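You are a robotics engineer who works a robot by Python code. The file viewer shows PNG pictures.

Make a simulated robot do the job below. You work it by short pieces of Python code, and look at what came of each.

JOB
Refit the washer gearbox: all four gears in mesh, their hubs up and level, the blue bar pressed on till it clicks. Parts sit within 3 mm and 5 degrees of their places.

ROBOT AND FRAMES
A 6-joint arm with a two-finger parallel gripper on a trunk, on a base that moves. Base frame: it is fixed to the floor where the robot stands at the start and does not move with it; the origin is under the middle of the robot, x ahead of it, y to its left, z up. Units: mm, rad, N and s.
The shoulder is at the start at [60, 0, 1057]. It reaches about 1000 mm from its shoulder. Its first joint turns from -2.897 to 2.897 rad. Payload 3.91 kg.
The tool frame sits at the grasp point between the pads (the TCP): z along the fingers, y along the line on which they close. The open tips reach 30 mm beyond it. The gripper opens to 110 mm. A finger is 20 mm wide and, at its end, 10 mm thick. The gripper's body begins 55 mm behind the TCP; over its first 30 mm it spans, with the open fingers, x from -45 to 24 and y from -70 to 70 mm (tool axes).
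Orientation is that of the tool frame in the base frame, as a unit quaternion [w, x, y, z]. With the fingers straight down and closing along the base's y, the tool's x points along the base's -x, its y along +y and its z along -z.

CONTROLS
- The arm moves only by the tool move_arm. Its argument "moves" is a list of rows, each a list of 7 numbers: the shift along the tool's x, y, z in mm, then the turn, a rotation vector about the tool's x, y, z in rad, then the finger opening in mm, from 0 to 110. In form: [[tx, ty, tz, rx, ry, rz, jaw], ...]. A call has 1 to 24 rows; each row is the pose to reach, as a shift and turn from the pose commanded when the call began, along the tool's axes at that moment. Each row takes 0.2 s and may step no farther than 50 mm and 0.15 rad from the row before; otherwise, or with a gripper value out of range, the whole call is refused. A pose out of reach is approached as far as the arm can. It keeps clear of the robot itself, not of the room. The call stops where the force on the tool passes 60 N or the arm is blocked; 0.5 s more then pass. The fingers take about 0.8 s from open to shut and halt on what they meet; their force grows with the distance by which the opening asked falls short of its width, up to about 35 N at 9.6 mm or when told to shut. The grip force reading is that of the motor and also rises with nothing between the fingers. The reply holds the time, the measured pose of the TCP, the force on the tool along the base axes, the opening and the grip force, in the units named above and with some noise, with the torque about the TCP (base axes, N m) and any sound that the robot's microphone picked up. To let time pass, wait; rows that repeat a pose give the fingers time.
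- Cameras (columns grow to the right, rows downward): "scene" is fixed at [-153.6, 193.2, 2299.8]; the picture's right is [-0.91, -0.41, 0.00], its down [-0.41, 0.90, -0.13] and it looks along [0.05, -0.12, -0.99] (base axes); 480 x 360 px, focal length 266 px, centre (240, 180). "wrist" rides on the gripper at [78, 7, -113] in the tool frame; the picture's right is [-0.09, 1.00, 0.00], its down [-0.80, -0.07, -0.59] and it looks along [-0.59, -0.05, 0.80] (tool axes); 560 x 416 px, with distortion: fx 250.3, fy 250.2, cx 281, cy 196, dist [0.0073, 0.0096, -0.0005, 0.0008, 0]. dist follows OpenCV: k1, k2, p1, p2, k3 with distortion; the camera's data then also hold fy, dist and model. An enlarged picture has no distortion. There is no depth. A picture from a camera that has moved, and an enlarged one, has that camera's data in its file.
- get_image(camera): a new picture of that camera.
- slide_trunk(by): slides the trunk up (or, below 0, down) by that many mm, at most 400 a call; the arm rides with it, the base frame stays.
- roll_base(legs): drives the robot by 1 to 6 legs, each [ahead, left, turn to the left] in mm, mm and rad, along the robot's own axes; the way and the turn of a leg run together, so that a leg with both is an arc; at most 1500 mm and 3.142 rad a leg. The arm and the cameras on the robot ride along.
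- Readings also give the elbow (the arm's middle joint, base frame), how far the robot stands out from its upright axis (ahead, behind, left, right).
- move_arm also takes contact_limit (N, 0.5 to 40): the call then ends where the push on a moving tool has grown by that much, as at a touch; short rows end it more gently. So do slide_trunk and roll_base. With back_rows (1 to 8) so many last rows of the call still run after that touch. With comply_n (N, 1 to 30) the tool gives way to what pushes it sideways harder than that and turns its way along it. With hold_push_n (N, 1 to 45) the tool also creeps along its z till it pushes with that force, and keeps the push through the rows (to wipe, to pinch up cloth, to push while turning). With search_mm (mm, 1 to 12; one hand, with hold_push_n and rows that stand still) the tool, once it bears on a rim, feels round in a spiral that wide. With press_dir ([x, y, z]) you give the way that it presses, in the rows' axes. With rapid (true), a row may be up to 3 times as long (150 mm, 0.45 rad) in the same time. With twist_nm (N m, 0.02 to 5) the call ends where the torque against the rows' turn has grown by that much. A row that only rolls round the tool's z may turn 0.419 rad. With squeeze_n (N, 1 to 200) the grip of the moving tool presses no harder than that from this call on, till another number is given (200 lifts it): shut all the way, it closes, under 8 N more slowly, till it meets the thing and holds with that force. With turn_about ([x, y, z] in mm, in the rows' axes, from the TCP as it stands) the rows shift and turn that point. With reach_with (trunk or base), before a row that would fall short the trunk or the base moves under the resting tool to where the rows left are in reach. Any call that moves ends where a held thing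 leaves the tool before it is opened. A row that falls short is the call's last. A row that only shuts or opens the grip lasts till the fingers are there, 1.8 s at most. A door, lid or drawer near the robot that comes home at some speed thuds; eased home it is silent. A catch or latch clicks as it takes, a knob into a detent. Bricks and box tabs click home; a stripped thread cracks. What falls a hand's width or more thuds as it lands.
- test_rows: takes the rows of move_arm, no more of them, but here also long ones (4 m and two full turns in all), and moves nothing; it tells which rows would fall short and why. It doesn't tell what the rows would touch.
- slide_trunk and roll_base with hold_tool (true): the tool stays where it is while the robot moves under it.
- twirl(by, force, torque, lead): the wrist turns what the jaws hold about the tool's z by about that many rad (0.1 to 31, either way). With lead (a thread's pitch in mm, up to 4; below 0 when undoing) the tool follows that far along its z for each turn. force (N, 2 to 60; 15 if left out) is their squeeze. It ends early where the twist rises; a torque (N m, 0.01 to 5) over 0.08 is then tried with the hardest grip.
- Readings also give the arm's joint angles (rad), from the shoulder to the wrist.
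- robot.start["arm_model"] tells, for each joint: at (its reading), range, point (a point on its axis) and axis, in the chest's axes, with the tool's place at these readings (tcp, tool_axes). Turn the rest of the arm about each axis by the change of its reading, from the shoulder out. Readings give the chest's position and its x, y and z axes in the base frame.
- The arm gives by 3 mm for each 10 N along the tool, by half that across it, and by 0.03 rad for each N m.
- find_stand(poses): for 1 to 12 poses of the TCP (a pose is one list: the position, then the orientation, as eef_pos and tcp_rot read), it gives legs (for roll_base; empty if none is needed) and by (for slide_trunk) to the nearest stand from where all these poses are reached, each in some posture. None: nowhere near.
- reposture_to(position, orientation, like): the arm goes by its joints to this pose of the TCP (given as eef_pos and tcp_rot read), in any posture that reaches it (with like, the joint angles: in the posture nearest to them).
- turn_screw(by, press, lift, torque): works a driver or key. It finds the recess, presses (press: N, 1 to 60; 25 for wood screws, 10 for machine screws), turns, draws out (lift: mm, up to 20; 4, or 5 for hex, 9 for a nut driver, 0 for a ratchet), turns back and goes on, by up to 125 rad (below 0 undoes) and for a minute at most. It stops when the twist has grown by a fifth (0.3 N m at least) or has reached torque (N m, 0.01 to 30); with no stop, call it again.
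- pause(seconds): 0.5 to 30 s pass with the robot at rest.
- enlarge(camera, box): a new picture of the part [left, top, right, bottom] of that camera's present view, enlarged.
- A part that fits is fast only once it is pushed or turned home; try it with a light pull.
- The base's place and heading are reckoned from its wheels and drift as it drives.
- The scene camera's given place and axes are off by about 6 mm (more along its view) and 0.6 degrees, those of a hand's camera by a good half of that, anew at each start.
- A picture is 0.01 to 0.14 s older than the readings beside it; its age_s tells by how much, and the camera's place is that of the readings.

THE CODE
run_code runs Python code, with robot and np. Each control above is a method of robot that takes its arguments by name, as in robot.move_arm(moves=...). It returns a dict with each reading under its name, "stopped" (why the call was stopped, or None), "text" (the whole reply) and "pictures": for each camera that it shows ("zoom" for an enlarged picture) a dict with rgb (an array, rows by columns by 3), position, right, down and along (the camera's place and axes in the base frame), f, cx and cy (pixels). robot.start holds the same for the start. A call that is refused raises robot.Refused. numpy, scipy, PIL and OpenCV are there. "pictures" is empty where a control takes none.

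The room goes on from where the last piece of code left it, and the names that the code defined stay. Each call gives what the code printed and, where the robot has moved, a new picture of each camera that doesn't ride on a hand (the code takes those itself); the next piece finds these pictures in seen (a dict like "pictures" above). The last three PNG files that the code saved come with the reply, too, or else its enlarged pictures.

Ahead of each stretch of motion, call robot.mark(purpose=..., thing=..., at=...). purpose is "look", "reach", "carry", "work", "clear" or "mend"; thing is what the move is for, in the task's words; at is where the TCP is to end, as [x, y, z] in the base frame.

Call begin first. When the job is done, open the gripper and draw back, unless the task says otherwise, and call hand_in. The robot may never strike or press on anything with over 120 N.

Request:
begin()

```text
The code runs in /workdir/runs/start0.
clock: 0.0
eef_pos: [495.7, -104.1, 1155.2]
tcp_rot: [0.0, 0.0, 1.0, 0.001]
ft_force: [0.6, 0.1, 0.1]
moment: [0.01, -0.01, -0.01]
gripper_width: 109.7
finger_force: 0.1
joint angles: [0.091, 0.347, 0.0, 1.415, 0.0, 1.379, -0.091]
elbow: [161.7, -9.1, 1478.0]
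trunk travel left (down, up): [-472.0, 68.0]
robot x, y, heading: [-1.6, -0.5, 0.003]
stands out: [541.0, 280.0, 280.0, 280.0]
chest position: [1.4, -0.1, 1056.8]
chest axes: [[1.0, 0.0, -0.0008], [0.0, 1.0, 0.0002], [0.0008, -0.0002, 1.0]]
at 0 s; pictures: scene
```

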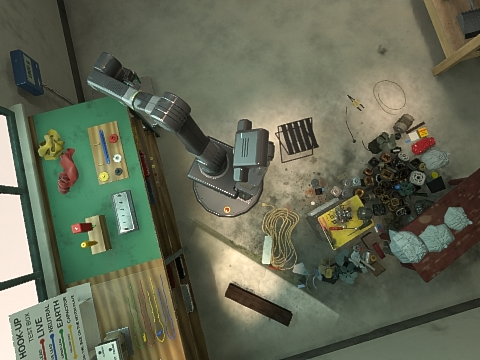

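```python
import numpy as np, cv2
from PIL import Image
print(robot.start.keys())
print(robot.start['text'])
print(robot.start['arm_model'])
p=robot.start['pictures']['scene']
print({k:v for k,v in p.items() if k!='rgb'})
z=robot.enlarge(camera='scene',box=[20,90,180,290])
print({k:v for k,v in z['pictures']['zoom'].items() if k!='rgb'}, z['pictures']['zoom']['rgb'].shape)
Image.fromarray(z['pictures']['zoom']['rgb']).save('a.png')
z=robot.enlarge(camera='scene',box=[75,115,145,190])
Image.fromarray(z['pictures']['zoom']['rgb']).save('b.png')
z=robot.enlarge(camera='scene',box=[65,180,145,260])
Image.fromarray(z['pictures']['zoom']['rgb']).save('c.png')
```

```text
dict_keys(['stopped', 'text', 'clock', 'eef_pos', 'tcp_rot', 'ft_force', 'moment', 'gripper_width', 'finger_force', 'joint angles', 'elbow', 'trunk travel left (down, up)', 'robot x, y, heading', 'stands out', 'chest position', 'chest axes', 'pictures', 'arm_model'])
clock: 0.0
eef_pos: [495.7, -104.1, 1155.2]
tcp_rot: [0.0, 0.0, 1.0, 0.001]
ft_force: [0.6, 0.1, 0.1]
moment: [0.01, -0.01, -0.01]
gripper_width: 109.7
finger_force: 0.1
joint angles: [0.091, 0.347, 0.0, 1.415, 0.0, 1.379, -0.091]
elbow: [161.7, -9.1, 1478.0]
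trunk travel left (down, up): [-472.0, 68.0]
robot x, y, heading: [-1.6, -0.5, 0.003]
stands out: [541.0, 280.0, 280.0, 280.0]
chest position: [1.4, -0.1, 1056.8]
chest axes: [[1.0, 0.0, -0.0008], [0.0, 1.0, 0.0002], [0.0008, -0.0002, 1.0]]
{'at': [0.09076, 0.34697, 0.0, 1.41494, 0.0, 1.37951, -0.09076], 'range': [[-2.86234, 2.86234], [-1.46608, 2.05949], [0.0, 0.0], [0.03491, 2.6529], [-2.86234, 2.86234], [-2.00713, 2.00713], [-3.00197, 3.00197]], 'point': [[59.3, 0.2, -179.8], [59.2, 0.2, 0.2], [102.8, -3.8, 121.5], [157.7, -8.7, 421.6], [260.9, -18.1, 350.7], [494.4, -104.8, 304.4], [494.4, -104.8, 234.4]], 'axis': [[0.0008, -0.0002, -1.0], [0.0907, 0.9959, -0.0001], [0.0, 0.0, 0.0], [0.0907, 0.9959, -0.0001], [0.9779, -0.0891, -0.1893], [0.0907, 0.9959, -0.0002], [0.0008, -0.0003, -1.0]], 'slides': [False, False, False, False, False, False, False], 'tcp': [494.6, -104.8, 99.4], 'tool_axes': [[-1.0, 0.0001, -0.0008], [0.0001, 1.0, -0.0003], [0.0008, -0.0003, -1.0]]}
{'position': array([-153.6,  193.2, 2299.8]), 'right': array([-0.9116, -0.4111,  0.    ]), 'down': array([-0.4075,  0.9035, -0.1325]), 'along': array([ 0.0545, -0.1208, -0.9912]), 'f': 266.2, 'cx': 240.0, 'cy': 180.0, 'age_s': 0.103}
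{'position': array([-153.6,  193.2, 2299.8]), 'right': array([-0.9116, -0.4111,  0.    ]), 'down': array([-0.4075,  0.9035, -0.1325]), 'along': array([ 0.0545, -0.1208, -0.9912]), 'f': 479.2, 'cx': 432.0, 'cy': 162.0, 'age_s': 0.103} (360, 480, 3)
at 0 s; pictures: a.png, b.png, c.png
```

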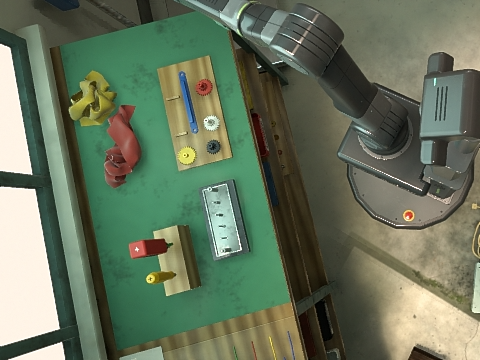

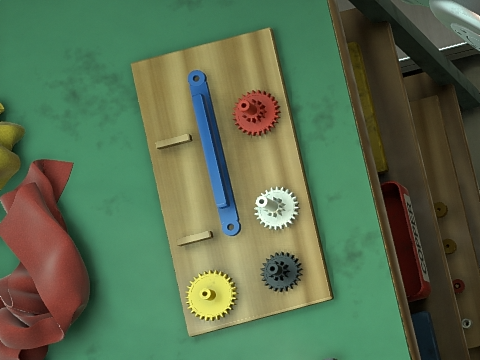

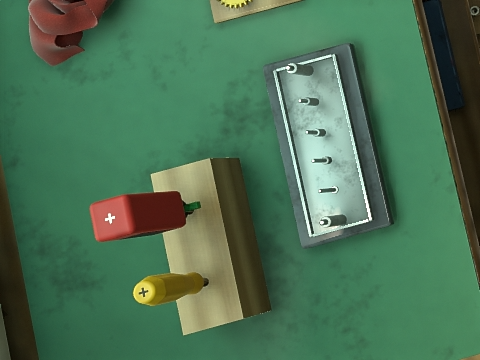

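```python
def zoom(cam,box,name,scale=2):
    z=robot.enlarge(camera=cam,box=box)['pictures']['zoom']
    im=Image.fromarray(z['rgb'])
    im=im.resize((im.width*scale,im.height*scale),Image.LANCZOS); im.save(name)
    return z
z1=zoom('scene',[95,145,135,190],'a.png')
z2=zoom('scene',[100,185,140,240],'b.png')
w=robot.get_image(camera='wrist')['pictures']['wrist']
print({k:v for k,v in w.items() if k!='rgb'})
Image.fromarray(w['rgb']).save('c.png')
for z in (z1,z2): print({k:v for k,v in z.items() if k!='rgb'})
```

```text
{'position': array([ 418. ,  -98.4, 1268.4]), 'right': array([ 8.770e-02,  9.961e-01, -9.000e-04]), 'down': array([ 0.8016, -0.07  ,  0.5937]), 'along': array([ 0.5914, -0.0528, -0.8046]), 'f': 250.3, 'cx': 281.0, 'cy': 196.0, 'fy': 250.2, 'dist': array([ 0.0073,  0.0096, -0.0005,  0.0008,  0.    ]), 'model': 'radial', 'age_s': 0.035}
{'position': array([-153.6,  193.2, 2299.8]), 'right': array([-0.9116, -0.4111,  0.    ]), 'down': array([-0.4075,  0.9035, -0.1325]), 'along': array([ 0.0545, -0.1208, -0.9912]), 'f': 2129.7, 'cx': 1240.0, 'cy': 280.0, 'age_s': 0.103}
{'position': array([-153.6,  193.2, 2299.8]), 'right': array([-0.9116, -0.4111,  0.    ]), 'down': array([-0.4075,  0.9035, -0.1325]), 'along': array([ 0.0545, -0.1208, -0.9912]), 'f': 1742.5, 'cx': 1025.5, 'cy': -32.7, 'age_s': 0.103}
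at 0 s; pictures: a.png, b.png, c.png
```

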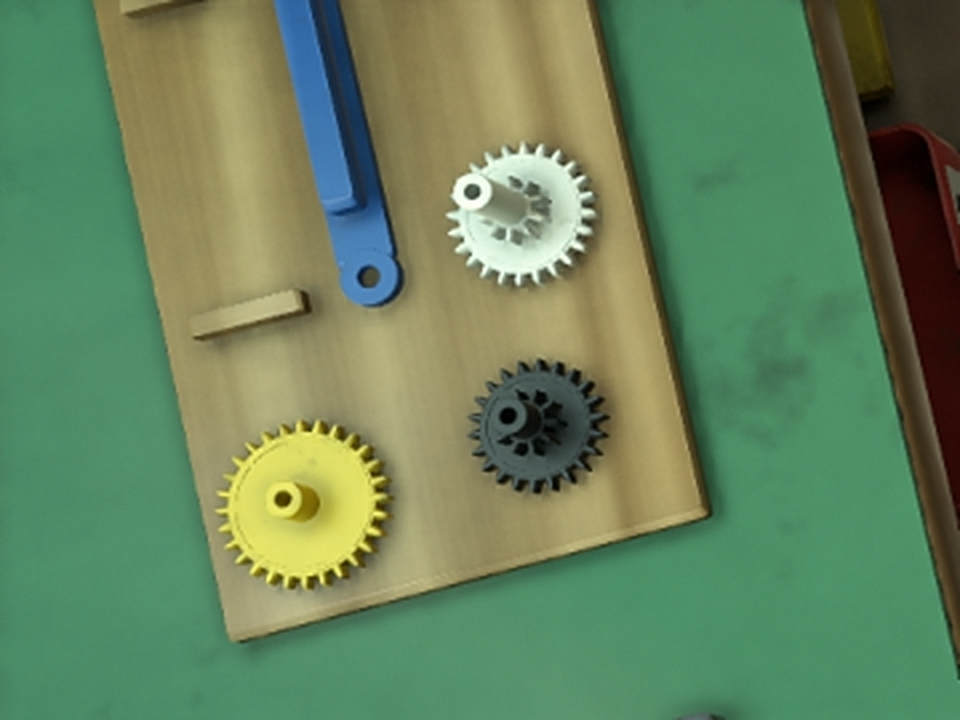

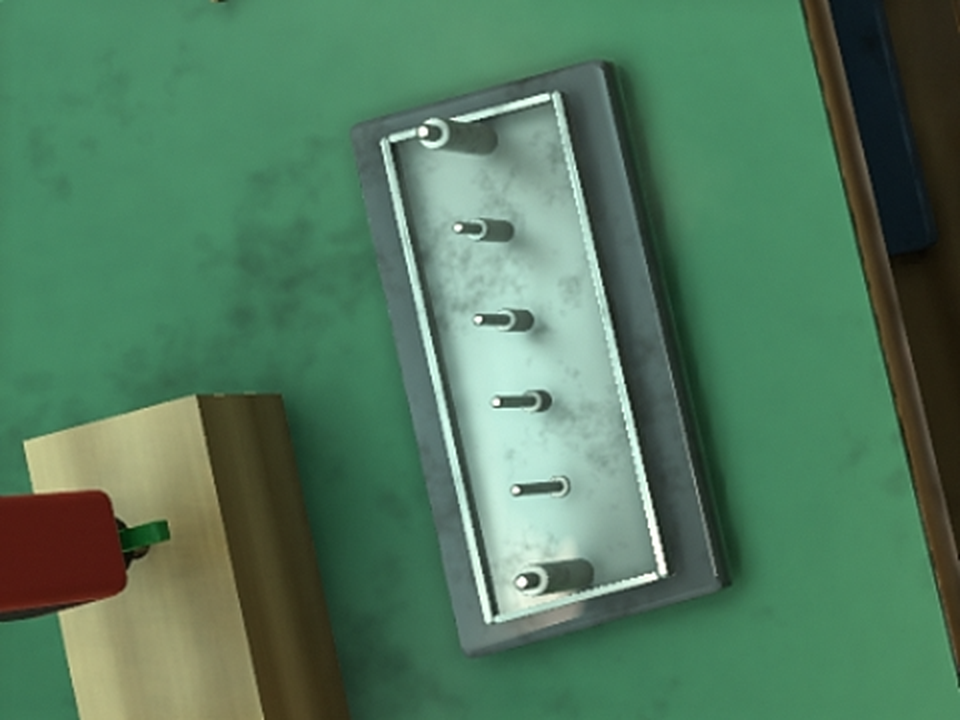

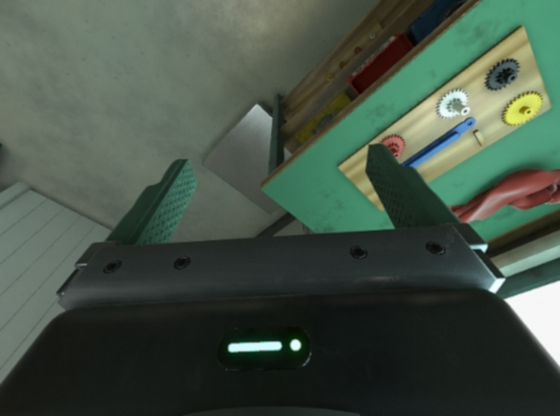

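```python
zw1=zoom('wrist',[425,45,555,145],'a.png')
zw2=zoom('wrist',[360,100,460,175],'b.png')
z3=zoom('scene',[90,120,130,165],'c.png')
for z in (zw1,zw2,z3): print({k:v for k,v in z.items() if k!='rgb'}, z['rgb'].shape)
```

```text
{'position': array([ 418. ,  -98.4, 1268.4]), 'right': array([ 8.770e-02,  9.961e-01, -9.000e-04]), 'down': array([ 0.8016, -0.07  ,  0.5937]), 'along': array([ 0.5914, -0.0528, -0.8046]), 'f': 1039.3, 'cx': -570.8, 'cy': 620.0, 'age_s': 0.035} (414, 560, 3)
{'position': array([ 418. ,  -98.4, 1268.4]), 'right': array([ 8.770e-02,  9.961e-01, -9.000e-04]), 'down': array([ 0.8016, -0.07  ,  0.5937]), 'along': array([ 0.5914, -0.0528, -0.8046]), 'f': 1381.8, 'cx': -427.7, 'cy': 528.4, 'age_s': 0.035} (414, 560, 3)
{'position': array([-153.6,  193.2, 2299.8]), 'right': array([-0.9116, -0.4111,  0.    ]), 'down': array([-0.4075,  0.9035, -0.1325]), 'along': array([ 0.0545, -0.1208, -0.9912]), 'f': 2129.7, 'cx': 1280.0, 'cy': 480.0, 'age_s': 0.103} (360, 480, 3)
at 0 s; pictures: a.png, b.png, c.png
```

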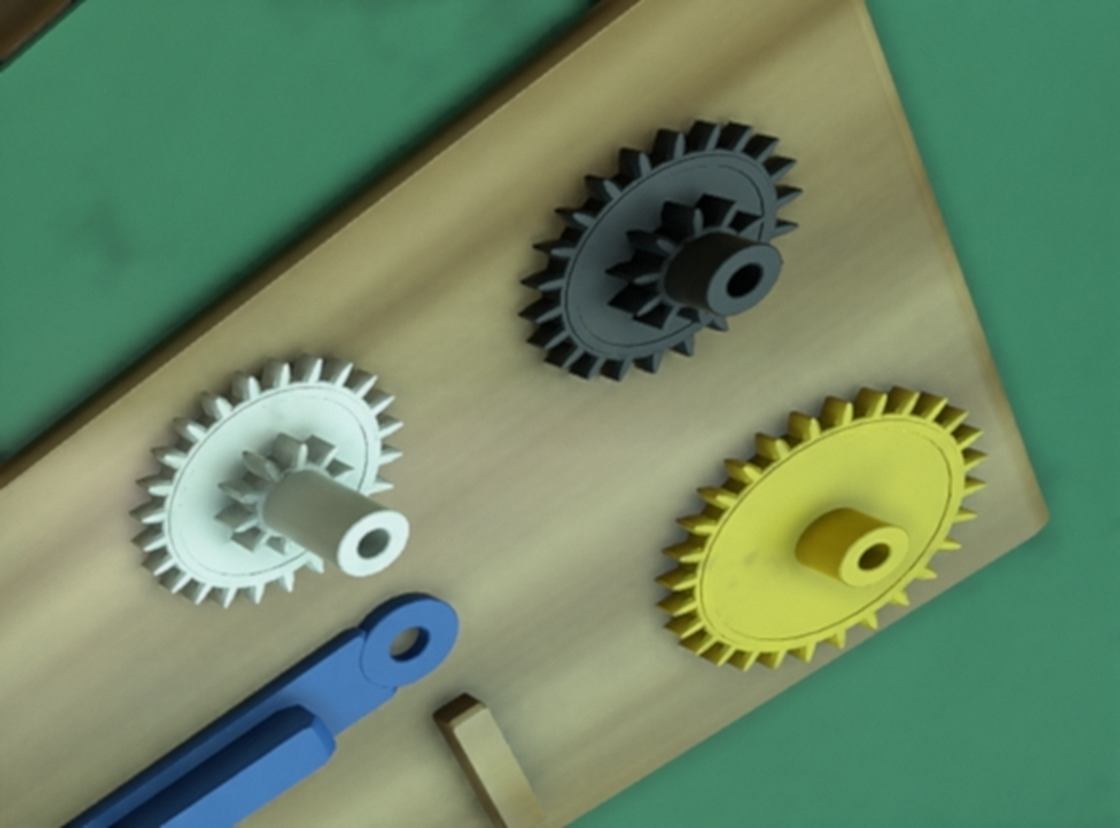

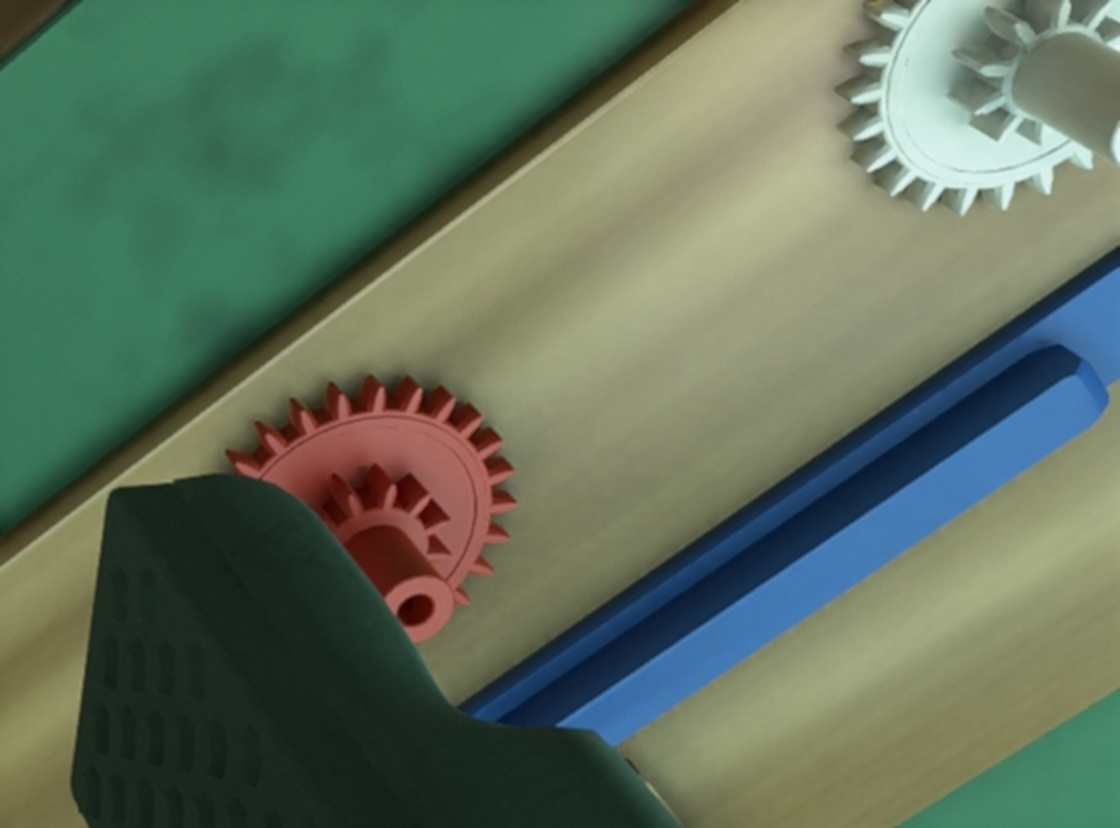

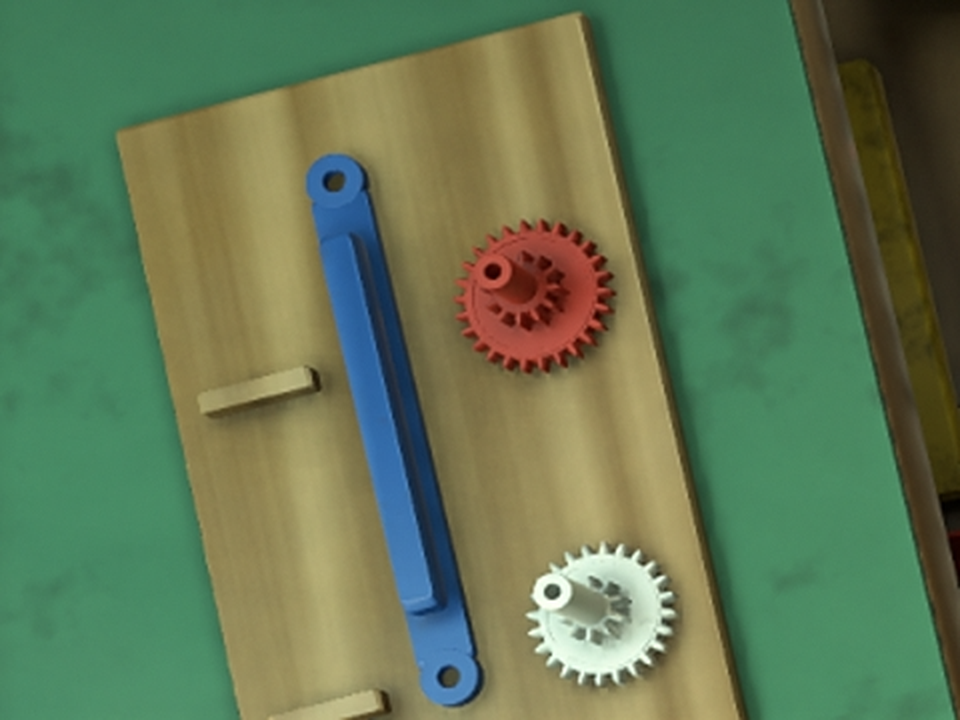

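```python
def ray(c,u,v,scale=1):
    u=(u+0.5)/scale-0.5 if scale!=1 else u; v=(v+0.5)/scale-0.5 if scale!=1 else v
    if 'dist' in c:
        K=np.array([[c['f'],0,c['cx']],[0,c['fy'],c['cy']],[0,0,1.]])
        x,y=cv2.undistortPoints(np.array([[[u,v]]],float),K,np.array(c['dist']))[0,0]
    else:
        x=(u-c['cx'])/c['f']; y=(v-c['cy'])/c['f']
    d=np.array(c['along'])+x*np.array(c['right'])+y*np.array(c['down'])
    return np.array(c['position'],float), d/np.linalg.norm(d)
def tri(rays):
    A=np.zeros((3,3));b=np.zeros(3)
    for o,d in rays:
        M=np.eye(3)-np.outer(d,d);A+=M;b+=M@o
    p=np.linalg.solve(A,b)
    return p,[round(float(np.linalg.norm(np.cross(p-o,d))),2) for o,d in rays]
def atz(r,z):
    o,d=r; return o+d*(z-o[2])/d[2]
def proj(c,P,scale=1):
    q=np.array(P,float)-np.array(c['position'])
    zz=q@np.array(c['along'])
    u=c['cx']+c['f']*(q@np.array(c['right']))/zz; v=c['cy']+c['f']*(q@np.array(c['down']))/zz
    return np.stack([(u+0.5)*scale-0.5,(v+0.5)*scale-0.5],-1)
np.set_printoptions(precision=2,suppress=True)
pairs={'white':[(z1,472,191),(zw1,373,542)],'black':[(z1,508,415),(zw1,744,279)],'yellow':[(z1,283,499),(zw1,874,555)],
'red':[(z3,493,271),(zw2,416,608)],'barhole':[(z1,369,276),(zw1,409,643)],'corner':[(z1,230,638),(zw1,1047,522)],
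'ywheel':[(z1,301,504),(zw1,828,533)]}
for k,v in pairs.items():
    print(k,*tri([ray(c,u,vv,2) for c,u,vv in v]))
```

```text
white [585.62 182.68 873.95] [15.42, 15.42]
black [546.77 245.83 858.42] [15.04, 15.04]
yellow [608.67 305.61 845.83] [15.73, 15.73]
red [661.65  93.13 863.41] [16.1, 16.1]
barhole [624.48 224.73 834.68] [15.77, 15.77]
corner [612.86 357.73 825.95] [15.88, 15.88]
ywheel [608.26 305.29 833.8 ] [16.07, 16.07]
at 0 s; pictures: none, as the robot has not moved
```

```python
for i in range(4):
    r=robot.get_image(camera='wrist')
    print({k:v for k,v in r.items() if k not in('pictures',)})
    print(r['pictures']['wrist']['position'],np.array(r['pictures']['wrist']['along'])*1000)
zf1=zoom('wrist',[110,140,230,250],'a.png')
zf2=zoom('wrist',[345,125,465,235],'b.png')
from scipy.spatial.transform import Rotation as Rot
def q2R(q): return Rot.from_quat([q[1],q[2],q[3],q[0]]).as_matrix()
P0=np.array(robot.start['eef_pos']);R0=q2R(robot.start['tcp_rot'])
print(robot.start['eef_pos'],robot.start['tcp_rot'])
for s,z in((-1,zf1),(1,zf2)):
    for x in(-10,10):
        for y in (55,65):
            print(s,x,y,proj(z,P0+R0@np.array([x,s*y,30]),2))
for nm,(u,v),zz in [('postA',(424,133),885),('p4',(459,228),872),('p3',(478,320),872),('p2',(497,402),872),('p1',(516,490),872),('postB',(522,581),885)]:
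    print(nm,atz(ray(z2,u,v,2),zz))
for k,v in pairs.items():
    P,_=tri([ray(c,u,vv,2) for c,u,vv in v])
    print(k,[atz(ray(c,u,vv,2),P[2]) for c,u,vv in v])
```

```text
{'stopped': None, 'text': 'taken', 'taken': ''}
[ 418.   -98.4 1268.4] [ 591.4  -52.8 -804.6]
{'stopped': None, 'text': 'taken', 'taken': ''}
[ 418.   -98.4 1268.4] [ 591.4  -52.8 -804.6]
{'stopped': None, 'text': 'taken', 'taken': ''}
[ 418.   -98.4 1268.4] [ 591.4  -52.8 -804.6]
{'stopped': None, 'text': 'taken', 'taken': ''}
[ 418.   -98.4 1268.4] [ 591.4  -52.8 -804.6]
[495.7, -104.1, 1155.2] [0.0, 0.0, 1.0, 0.001]
-1 -10 55 [811.85 304.89]
-1 -10 65 [704.02 312.84]
-1 10 55 [747.7  105.91]
-1 10 65 [632.07 115.12]
1 -10 55 [286.16 326.47]
1 -10 65 [402.92 317.86]
1 10 55 [315.15 112.29]
1 10 65 [441.1  102.24]
postA [493.9  366.72 885.  ]
p4 [468.63 396.89 872.  ]
p3 [444.14 426.85 872.  ]
p2 [421.69 453.04 872.  ]
p1 [398.27 481.2  872.  ]
postB [374.37 509.48 885.  ]
white [array([602.78, 185.45, 873.95]), array([569.5 , 174.96, 873.95])]
black [array([563.06, 249.76, 858.42]), array([531.93, 236.77, 858.42])]
yellow [array([626.37, 308.2 , 845.83]), array([591.91, 296.61, 845.83])]
red [array([680.24,  93.21, 863.41]), array([643.25,  88.77, 863.41])]
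barhole [array([642.27, 226.97, 834.68]), array([607.49, 217.21, 834.68])]
corner [array([630.7 , 360.59, 825.95]), array([596.  , 348.08, 825.95])]
ywheel [array([626.28, 308.13, 833.8 ]), array([591.25, 296.13, 833.8 ])]
at 0 s; pictures: a.png, b.png
```

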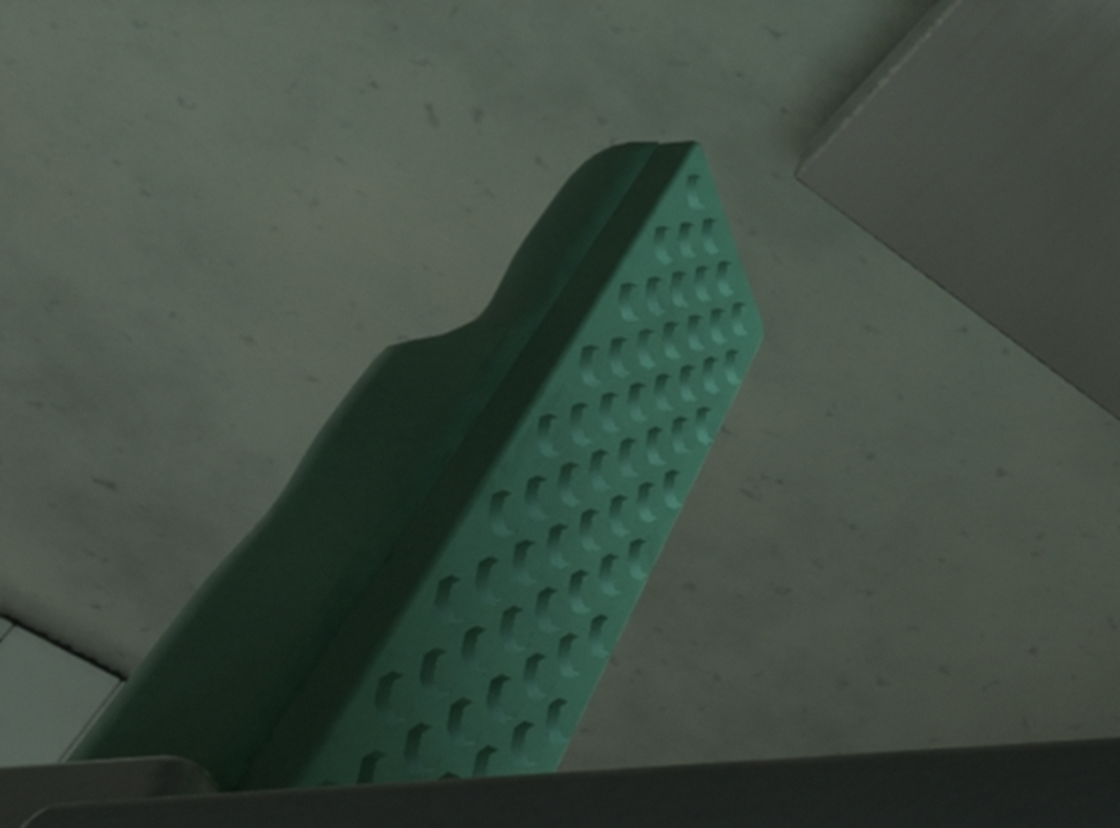

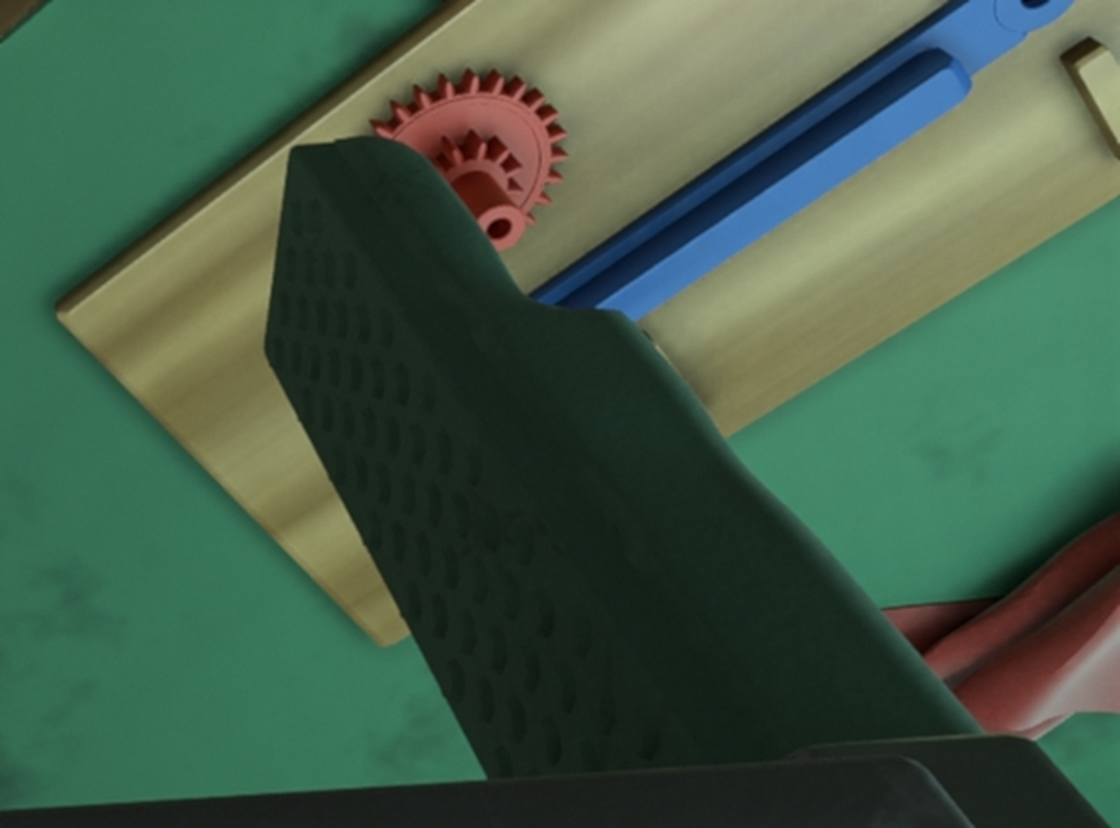

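```python
from scipy.spatial.transform import Slerp
def Ryaw(deg): return Rot.from_euler('z',deg,degrees=True).as_matrix()@np.diag([-1.,1,-1])
S=dict(Pc=P0.copy(),Rc=R0.copy(),jaw=110.,P=P0.copy(),R=R0.copy())
LOG=[]
def upd(r,show=True):
    S['P']=np.array(r['eef_pos'],float);S['R']=q2R(r['tcp_rot']);S['r']=r
    LOG.append({k:v for k,v in r.items() if k!='pictures'})
    if show:
        ex={k:v for k,v in r.items() if k not in('pictures','text','joint angles','elbow','trunk travel left (down, up)','robot x, y, heading','stands out','chest position','chest axes')}
        print(ex); print(' cmd',S['Pc'],'err',S['P']-S['Pc'],'rot err deg',np.degrees(Rot.from_matrix(S['R']@S['Rc'].T).as_rotvec()))
def send(poses,show=True,**kw):
    rows=[]
    for P,R,j in poses:
        rows.append([*map(float,S['Rc'].T@(np.array(P)-S['Pc'])),*map(float,Rot.from_matrix(S['Rc'].T@R).as_rotvec()),float(j)])
    r=robot.move_arm(moves=rows,**kw)
    if r['stopped'] is None and not any(k in kw for k in('hold_push_n','comply_n')):
        S['Pc']=np.array(poses[-1][0],float);S['Rc']=poses[-1][1]
    else:
        S['Pc']=np.array(r['eef_pos'],float);S['Rc']=q2R(r['tcp_rot']); print(r['text'])
    S['jaw']=poses[-1][2]
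    upd(r,show); return r
def path(pts,R=None,jaw=None,step=35,n=None,ease=True):
    # Bezier through control points from the commanded pose
    R=S['Rc'] if R is None else R; jaw=S['jaw'] if jaw is None else jaw
    C=np.array([S['Pc']]+[np.array(p,float) for p in pts])
    from math import comb
    t=np.linspace(0,1,400);m=len(C)-1
    B=sum(comb(m,i)*(t**i*(1-t)**(m-i))[:,None]*C[i] for i in range(m+1))
    s=np.r_[0,np.cumsum(np.linalg.norm(np.diff(B,axis=0),axis=1))]
    ang=Rot.from_matrix(S['Rc'].T@R).magnitude()
    if n is None: n=int(min(24,max(2,np.ceil(1.3*s[-1]/step),np.ceil(1.3*ang/0.13))))
    sl=Slerp([0,1],Rot.from_matrix([S['Rc'],R]));out=[]
    for i in range(1,n+1):
        u=i/n
        if ease:u=0.45*u+0.55*(3*u*u-2*u**3)
        u=min(u,1.)
        P=np.array([np.interp(u*s[-1],s,B[:,k]) for k in range(3)]) if s[-1]>1e-6 else C[-1]
        out.append((P,sl(u).as_matrix(),S['jaw']+(jaw-S['jaw'])*u))
    return out
VIEWS={}
def snap(name,file='w.png'):
    w=robot.get_image(camera='wrist')['pictures']['wrist']
    VIEWS[name]=dict(w=w,P=S['P'].copy(),R=S['R'].copy(),Pc=S['Pc'].copy(),Rc=S['Rc'].copy(),r=LOG[-1] if LOG else None)
    if file: Image.fromarray(w['rgb']).resize((1120,832),Image.LANCZOS).save(file)
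    return w
snap('v0',None)
robot.mark(purpose='reach',thing='white gear',at=[572,176,890])
r=send(path([[535,120,1070]],Ryaw(40),60))
w=snap('v1')
print(r['text'])
```

```text
{'stopped': None, 'clock': 3.0, 'eef_pos': [532.6, 115.6, 1070.8], 'tcp_rot': [0.001, -0.341, 0.94, -0.001], 'ft_force': [-0.5, 0.5, 0.3], 'moment': [0.0, -0.03, 0.0], 'gripper_width': 60.2, 'finger_force': 0.0, "joints allow a turn about the tool's z of": [3.316, -2.618]}
 cmd [ 535.  120. 1070.] err [-2.4 -4.4  0.8] rot err deg [-0.07 -0.15 -0.12]
clock: 3.0
eef_pos: [532.6, 115.6, 1070.8]
tcp_rot: [0.001, -0.341, 0.94, -0.001]
ft_force: [-0.5, 0.5, 0.3]
moment: [0.0, -0.03, 0.0]
gripper_width: 60.2
finger_force: 0.0
joint angles: [-0.375, 0.511, 0.0, 1.443, -0.002, 1.185, -0.319]
elbow: [218.0, 61.9, 1457.1]
joints allow a turn about the tool's z of: [3.316, -2.618]
trunk travel left (down, up): [-472.0, 68.0]
robot x, y, heading: [-1.6, -0.5, 0.003]
stands out: [588.0, 280.0, 280.0, 280.0]
chest position: [1.8, 2.2, 1057.3]
chest axes: [[1.0, 0.0, -0.0009], [0.0, 1.0, -0.0005], [0.0009, 0.0005, 1.0]]
at 3 s; pictures: scene, w.png
```

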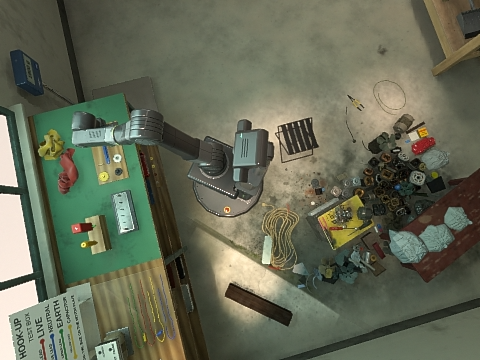

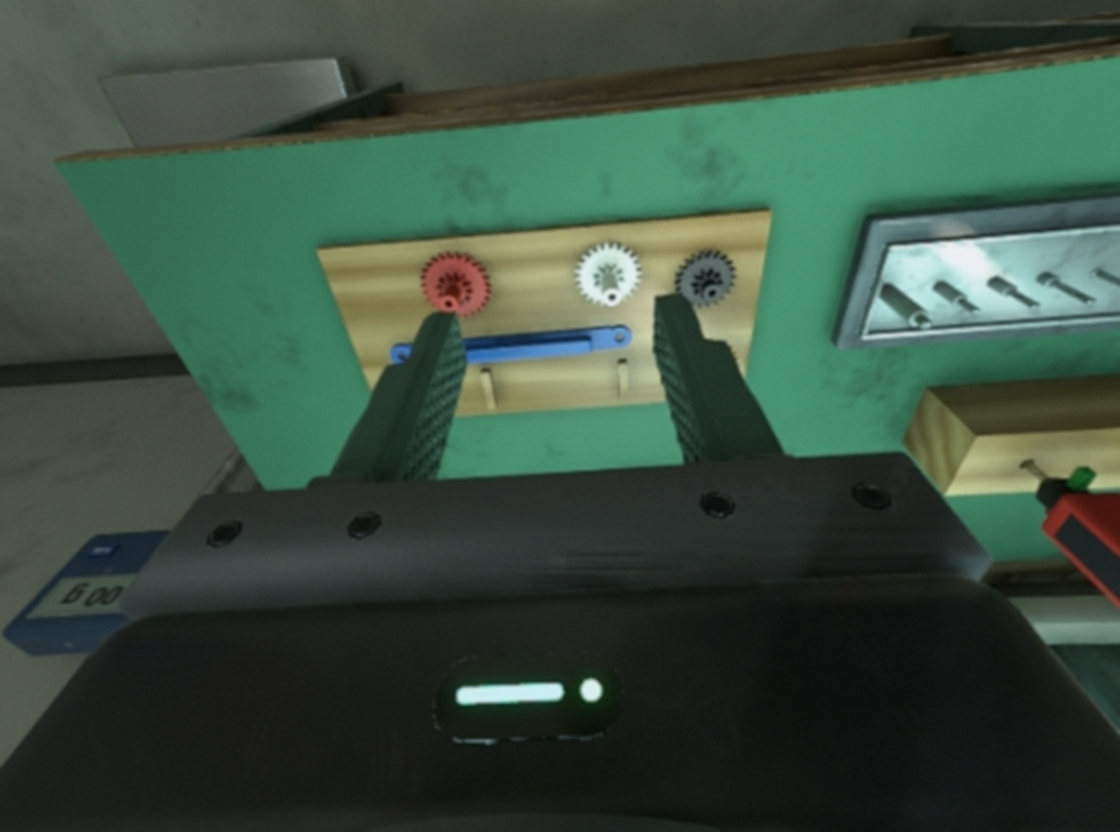

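```python
for i in range(3):
    w=robot.get_image(camera='wrist')['pictures']['wrist']
    print(w['position'],np.array(w['along'])*1000,np.array(w['right'])*1000)
for k in('v0','v1'):
    V=VIEWS[k];w=V['w']
    print(w['position'],V['R'].T@(w['position']-V['P']),1000*V['R'].T@np.array([w['right'],w['down'],w['along']]).T)
Z={}
def multi(view,items,file='m.png',half=24,cols=3,size=400):
    # items: name->(u,v) in raw wrist px ; shows the central square of each enlargement
    tiles=[]
    for nm,(u,v) in items.items():
        l=int(np.clip(round(u-half*4/3),0,560-half*8/3));t=int(np.clip(round(v-half),0,416-2*half))
        z=robot.enlarge(camera='wrist',box=[l,t,l+int(half*8/3),t+2*half])['pictures']['zoom']
        Z[view,nm]=z
        im=z['rgb'].copy(); cv2.putText(im,nm,(5,20),0,0.6,(255,0,255),1)
        tiles.append(im)
    while len(tiles)%cols: tiles.append(np.zeros_like(tiles[0]))
    M=np.vstack([np.hstack(tiles[i:i+cols]) for i in range(0,len(tiles),cols)])
    Image.fromarray(M).save(file)
Z['v1','a']=zoom('wrist',[275,110,385,185],'a.png')
Z['v1','b']=zoom('wrist',[170,115,280,190],'b.png')
Z['v1','c']=zoom('wrist',[430,110,560,185],'c.png')
```

```text
[ 467.9   72.6 1182.7] [ 487.3  338.1 -805.1] [-571.3  820.7   -1.1]
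[ 467.9   72.6 1182.7] [ 487.3  338.1 -805.1] [-571.3  820.7   -1.1]
[ 467.9   72.6 1182.7] [ 487.3  338.1 -805.1] [-571.3  820.7   -1.1]
[ 418.   -98.4 1268.4] [  77.7     5.93 -113.19] [[ -87.7  -801.6  -591.4 ]
 [ 996.1   -68.81  -54.41]
 [   2.89 -593.84  804.49]]
[ 467.9   72.6 1182.7] [  77.09    8.2  -112.01] [[ -87.78 -802.7  -589.77]
 [ 996.11  -71.62  -50.91]
 [  -1.35 -592.06  805.94]]
at 3 s; pictures: a.png, b.png, c.png
```

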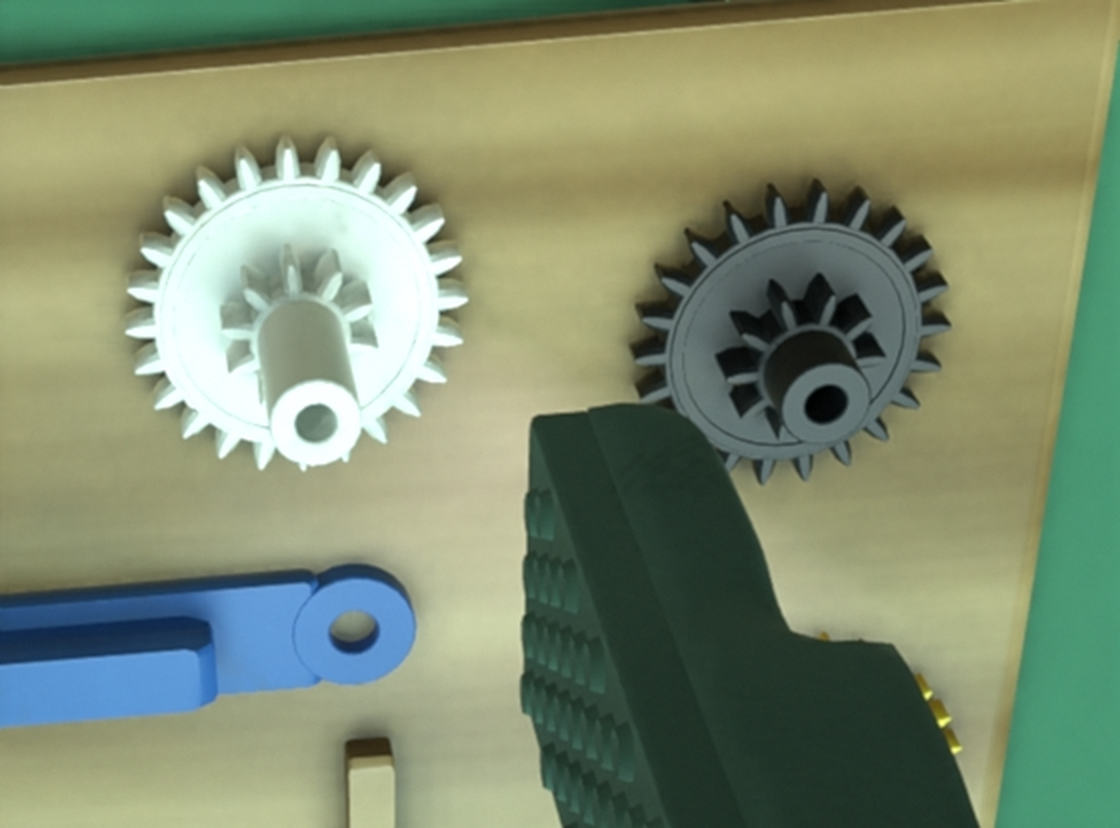

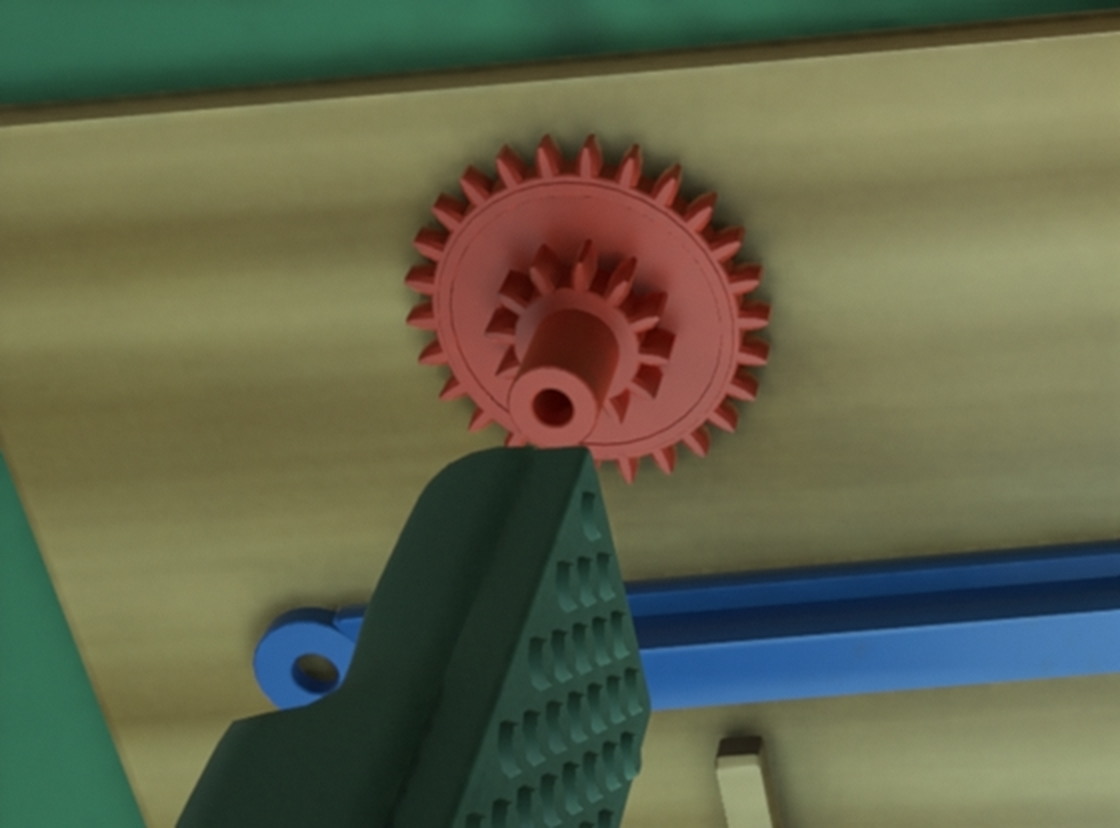

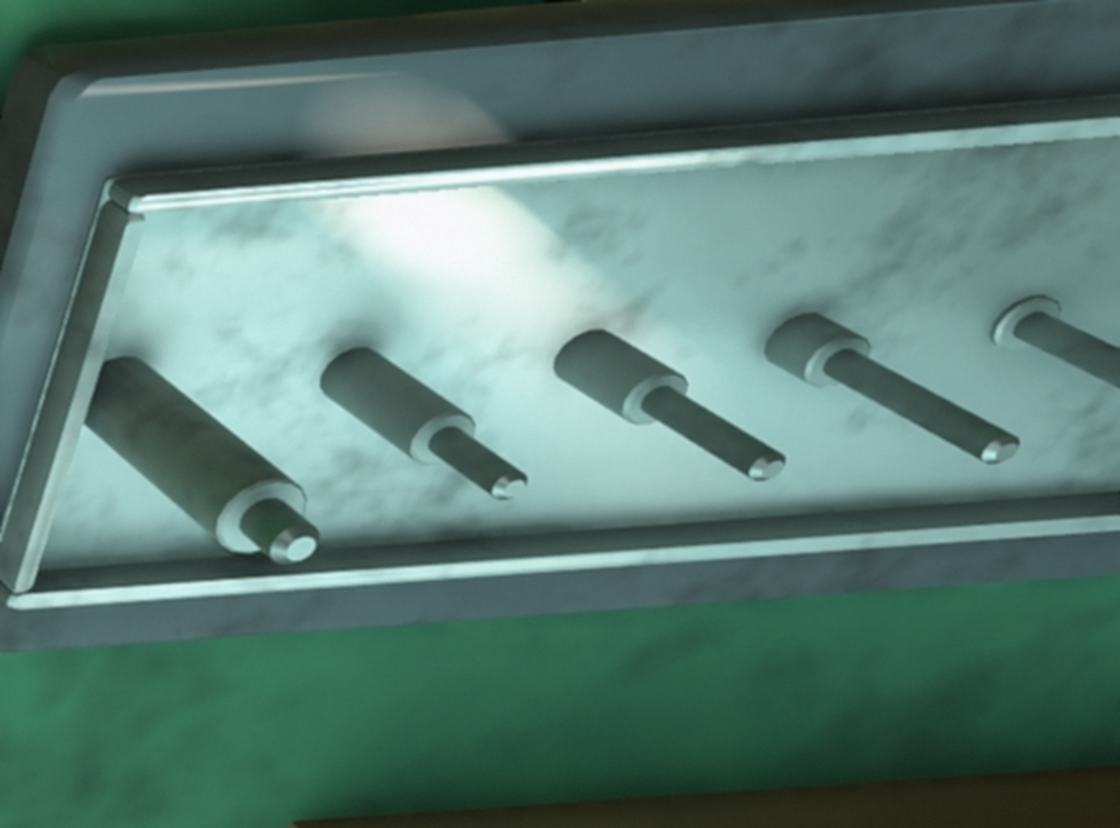

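```python
OBS={}
def ob(pt,view,z,u,v,scale=2):
    OBS.setdefault(pt,{})[view]=(z,(u+0.5)/scale-0.5,(v+0.5)/scale-0.5)
ob('white','v0',zw1,373,542);ob('black','v0',zw1,744,279);ob('yellow','v0',zw1,874,555);ob('red','v0',zw2,416,608);ob('barB','v0',zw1,409,643)
ob('white','v1',Z['v1','a'],316,423);ob('black','v1',Z['v1','a'],825,404);ob('barB','v1',Z['v1','a'],354,631);ob('red','v1',Z['v1','b'],552,407);ob('barA','v1',Z['v1','b'],315,673)
ob('postA','v1',Z['v1','c'],300,548);ob('p4','v1',Z['v1','c'],514,489);ob('p3','v1',Z['v1','c'],771,468);ob('p2','v1',Z['v1','c'],1005,452)
for k,o in OBS.items():
    if len(o)>1: print(k,*tri([ray(*x) for x in o.values()]))
for k in ('v0','v1'):
    w=VIEWS[k]['w'];print(repr(w['position'].tolist()),w['right'].tolist(),w['down'].tolist(),w['along'].tolist())
```

```text
white [580.19 194.72 845.42] [0.26, 0.26]
black [540.01 262.08 827.59] [0.5, 0.5]
red [655.78  99.13 841.05] [0.09, 0.09]
barB [619.91 238.24 805.73] [0.21, 0.21]
[418.0, -98.4, 1268.4] [0.0877, 0.9961, -0.0009] [0.8016, -0.07, 0.5937] [0.5914, -0.0528, -0.8046]
[467.9, 72.6, 1182.7] [-0.5713, 0.8207, -0.0011] [0.6604, 0.4604, 0.5932] [0.4873, 0.3381, -0.8051]
at 3 s; pictures: none, as the robot has not moved
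```

```python
CAMP=np.array([78.,7,-113])
def camR(w): 
    M=np.array([w['right'],w['down'],w['along']]).T
    U,_,Vt=np.linalg.svd(M);return U@Vt
def mount():
    ps=[];Rs=[]
    for V in VIEWS.values():
        ps.append(V['R'].T@(V['w']['position']-V['P']));Rs.append(V['R'].T@camR(V['w']))
    return np.mean(ps,0),Rot.from_matrix(Rs).mean().as_matrix(),np.std(ps,0)
CAMR=mount()[1]
def toolpose(w):
    R=camR(w)@CAMR.T
    return np.array(w['position'])-R@CAMP,R
def report(w):
    P,R=toolpose(w)
    print('tool(cam)',P,'minus cmd',P-S['Pc'],'rot err',np.degrees(Rot.from_matrix(R@S['Rc'].T).as_rotvec()))
    return P,R
robot.mark(purpose='reach',thing='white gear',at=[580,195,860])
r=send(path([[575,185,1030],[581,195,960]],Ryaw(40),44))
w=snap('v2');report(w)
```

```text
{'stopped': None, 'clock': 5.1, 'eef_pos': [580.5, 194.3, 962.1], 'tcp_rot': [0.001, -0.34, 0.94, -0.003], 'ft_force': [-0.3, 0.0, 0.6], 'moment': [-0.02, -0.02, -0.02], 'gripper_width': 43.1, 'finger_force': 0.1, "joints allow a turn about the tool's z of": [3.142, -2.793]}
 cmd [581. 195. 960.] err [-0.5 -0.7  2.1] rot err deg [-0.28 -0.23 -0.23]
tool(cam) [578.8  192.61 961.85] minus cmd [-2.2  -2.39  1.85] rot err [-0.21 -0.28 -0.13]
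at 5 s; pictures: scene, w.png
```

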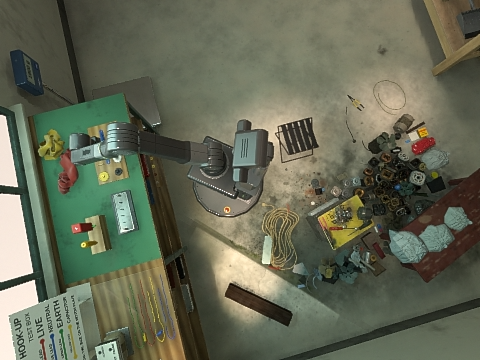

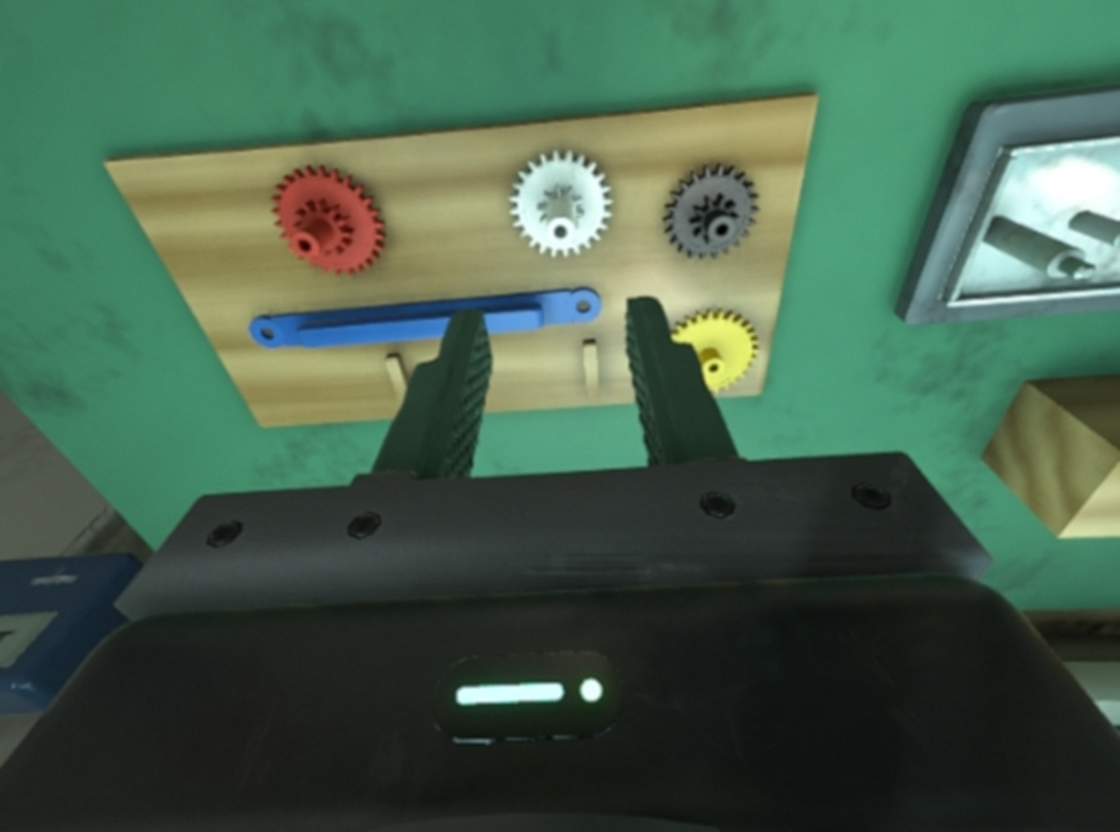

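```python
def projraw(w,P):
    q=np.array(P,float)-w['position'];x=q@w['right']/(q@w['along']);y=q@w['down']/(q@w['along'])
    k1,k2,p1,p2,_=w['dist'];r2=x*x+y*y;g=1+k1*r2+k2*r2*r2
    return np.array([w['cx']+w['f']*(x*g+2*p1*x*y+p2*(r2+2*x*x)),w['cy']+w['fy']*(y*g+p1*(r2+2*y*y)+2*p2*x*y)])
def zat(view,nm,P=None,uv=None,hw=47,hh=35):
    u,v=projraw(VIEWS[view]['w'],P) if uv is None else uv
    l=int(np.clip(round(u-hw),0,560-2*hw));t=int(np.clip(round(v-hh),0,416-2*hh))
    z=robot.enlarge(camera='wrist',box=[l,t,l+2*hw,t+2*hh])['pictures']['zoom'];Z[view,nm]=z;return z
def rect(z,C,half=12,res=0.06):
    n=int(2*half/res);g=(np.arange(n)-(n-1)/2)*res
    X,Y=np.meshgrid(g,-g)   # image right = +x, up = +y
    Pts=np.stack([C[0]+X,C[1]+Y,np.full_like(X,C[2])],-1)
    uv=proj(z,Pts).astype(np.float32)
    return cv2.remap(z['rgb'],uv[...,0],uv[...,1],cv2.INTER_CUBIC)
from scipy.ndimage import map_coordinates,gaussian_filter1d
from scipy.optimize import least_squares
def samp(z,Pts):
    uv=proj(z,Pts)
    return np.stack([map_coordinates(z['rgb'][...,c].astype(float),[uv[...,1],uv[...,0]],order=1,mode='nearest') for c in range(3)],-1)
def fitcirc(z,C,r,win=1.2,angs=None,iters=3):
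    C=np.array(C,float);a=np.radians(np.arange(0,360,4)) if angs is None else np.radians(angs)
    for it in range(iters):
        rr=np.arange(r-win,r+win,0.03)
        Pts=np.stack([C[0]+np.outer(np.cos(a),rr),C[1]+np.outer(np.sin(a),rr),np.full((len(a),len(rr)),C[2])],-1)
        I=samp(z,Pts);G=np.linalg.norm(gaussian_filter1d(I,3,axis=1,order=1),axis=-1)
        k=G.argmax(1);E=Pts[np.arange(len(a)),k,:2]
        s=least_squares(lambda p:np.hypot(*(E-p[:2]).T)-p[2],[C[0],C[1],r],loss='cauchy',f_scale=0.06)
        C[:2]=s.x[:2];r=s.x[2];win=max(0.5,win*0.6)
    return C,r,float(np.median(np.abs(s.fun)))
def tile(ims,cols,file):
    ims=list(ims)
    while len(ims)%cols: ims.append(np.zeros_like(ims[0]))
    Image.fromarray(np.vstack([np.hstack(ims[i:i+cols]) for i in range(0,len(ims),cols)])).save(file)
def circ_ob(pt,view,z,C,r,win=1.2,angs=None):
    C2,r2,e=fitcirc(z,C,r,win,angs)
    OBS.setdefault(pt,{})[view]=(z,*proj(z,C2))
    im=rect(z,C2,10,0.07).copy();n=im.shape[0]
    cv2.circle(im,(int((n-1)/2*16),)*2,int(r2/0.07*16),(255,0,255),1,cv2.LINE_AA,4);cv2.putText(im,pt+' '+view,(3,14),0,0.5,(255,0,255),1)
    print(pt,view,C2,'r %.2f e %.3f'%(r2,e));return im
EST={'white':[580.2,194.7,845],'black':[540,262,830],'red':[655.8,99.1,838],'barB':[620,238,806],'barA':[0,0,806],'yellow':[0,0,823]}
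for nm,uv in dict(white=(280,110),red=(160,113),black=(357,108),yellow=(357,178),barA=(140,166),barB=(285,153),postA=(520,125),fL=(240,175),fR=(320,170)).items(): zat('v2',nm,uv=uv)
tile([Z['v2',k]['rgb'] for k in('white','red','black','yellow')],2,'a.png')
tile([Z['v2',k]['rgb'] for k in('barA','barB','postA','fL')],2,'b.png')
ims=[]
for k in('white','black','red','yellow','barB','barA'):
    for v,o in list(OBS[k].items()):
        ims.append(circ_ob(k,v,o[0],atz(ray(*o),EST[k][2]),3.6 if 'bar' in k else 2.9))
tile(ims,5,'c.png')
```

```text
white v0 [580.83 195.09 845.  ] r 2.98 e 0.052
white v1 [580.12 194.89 845.  ] r 3.04 e 0.039
black v0 [540.01 260.13 830.  ] r 3.05 e 0.054
black v1 [539.05 261.07 830.  ] r 3.17 e 0.039
red v0 [657.68 100.49 838.  ] r 3.04 e 0.047
red v1 [657.67  99.51 838.  ] r 3.09 e 0.040
yellow v0 [601.62 318.05 823.  ] r 2.93 e 0.058
barB v0 [620.17 238.06 806.  ] r 4.08 e 0.079
barB v1 [619.76 238.21 806.  ] r 4.30 e 0.059
barA v1 [744.69  91.51 806.  ] r 4.13 e 0.059
at 5 s; pictures: a.png, b.png, c.png
```

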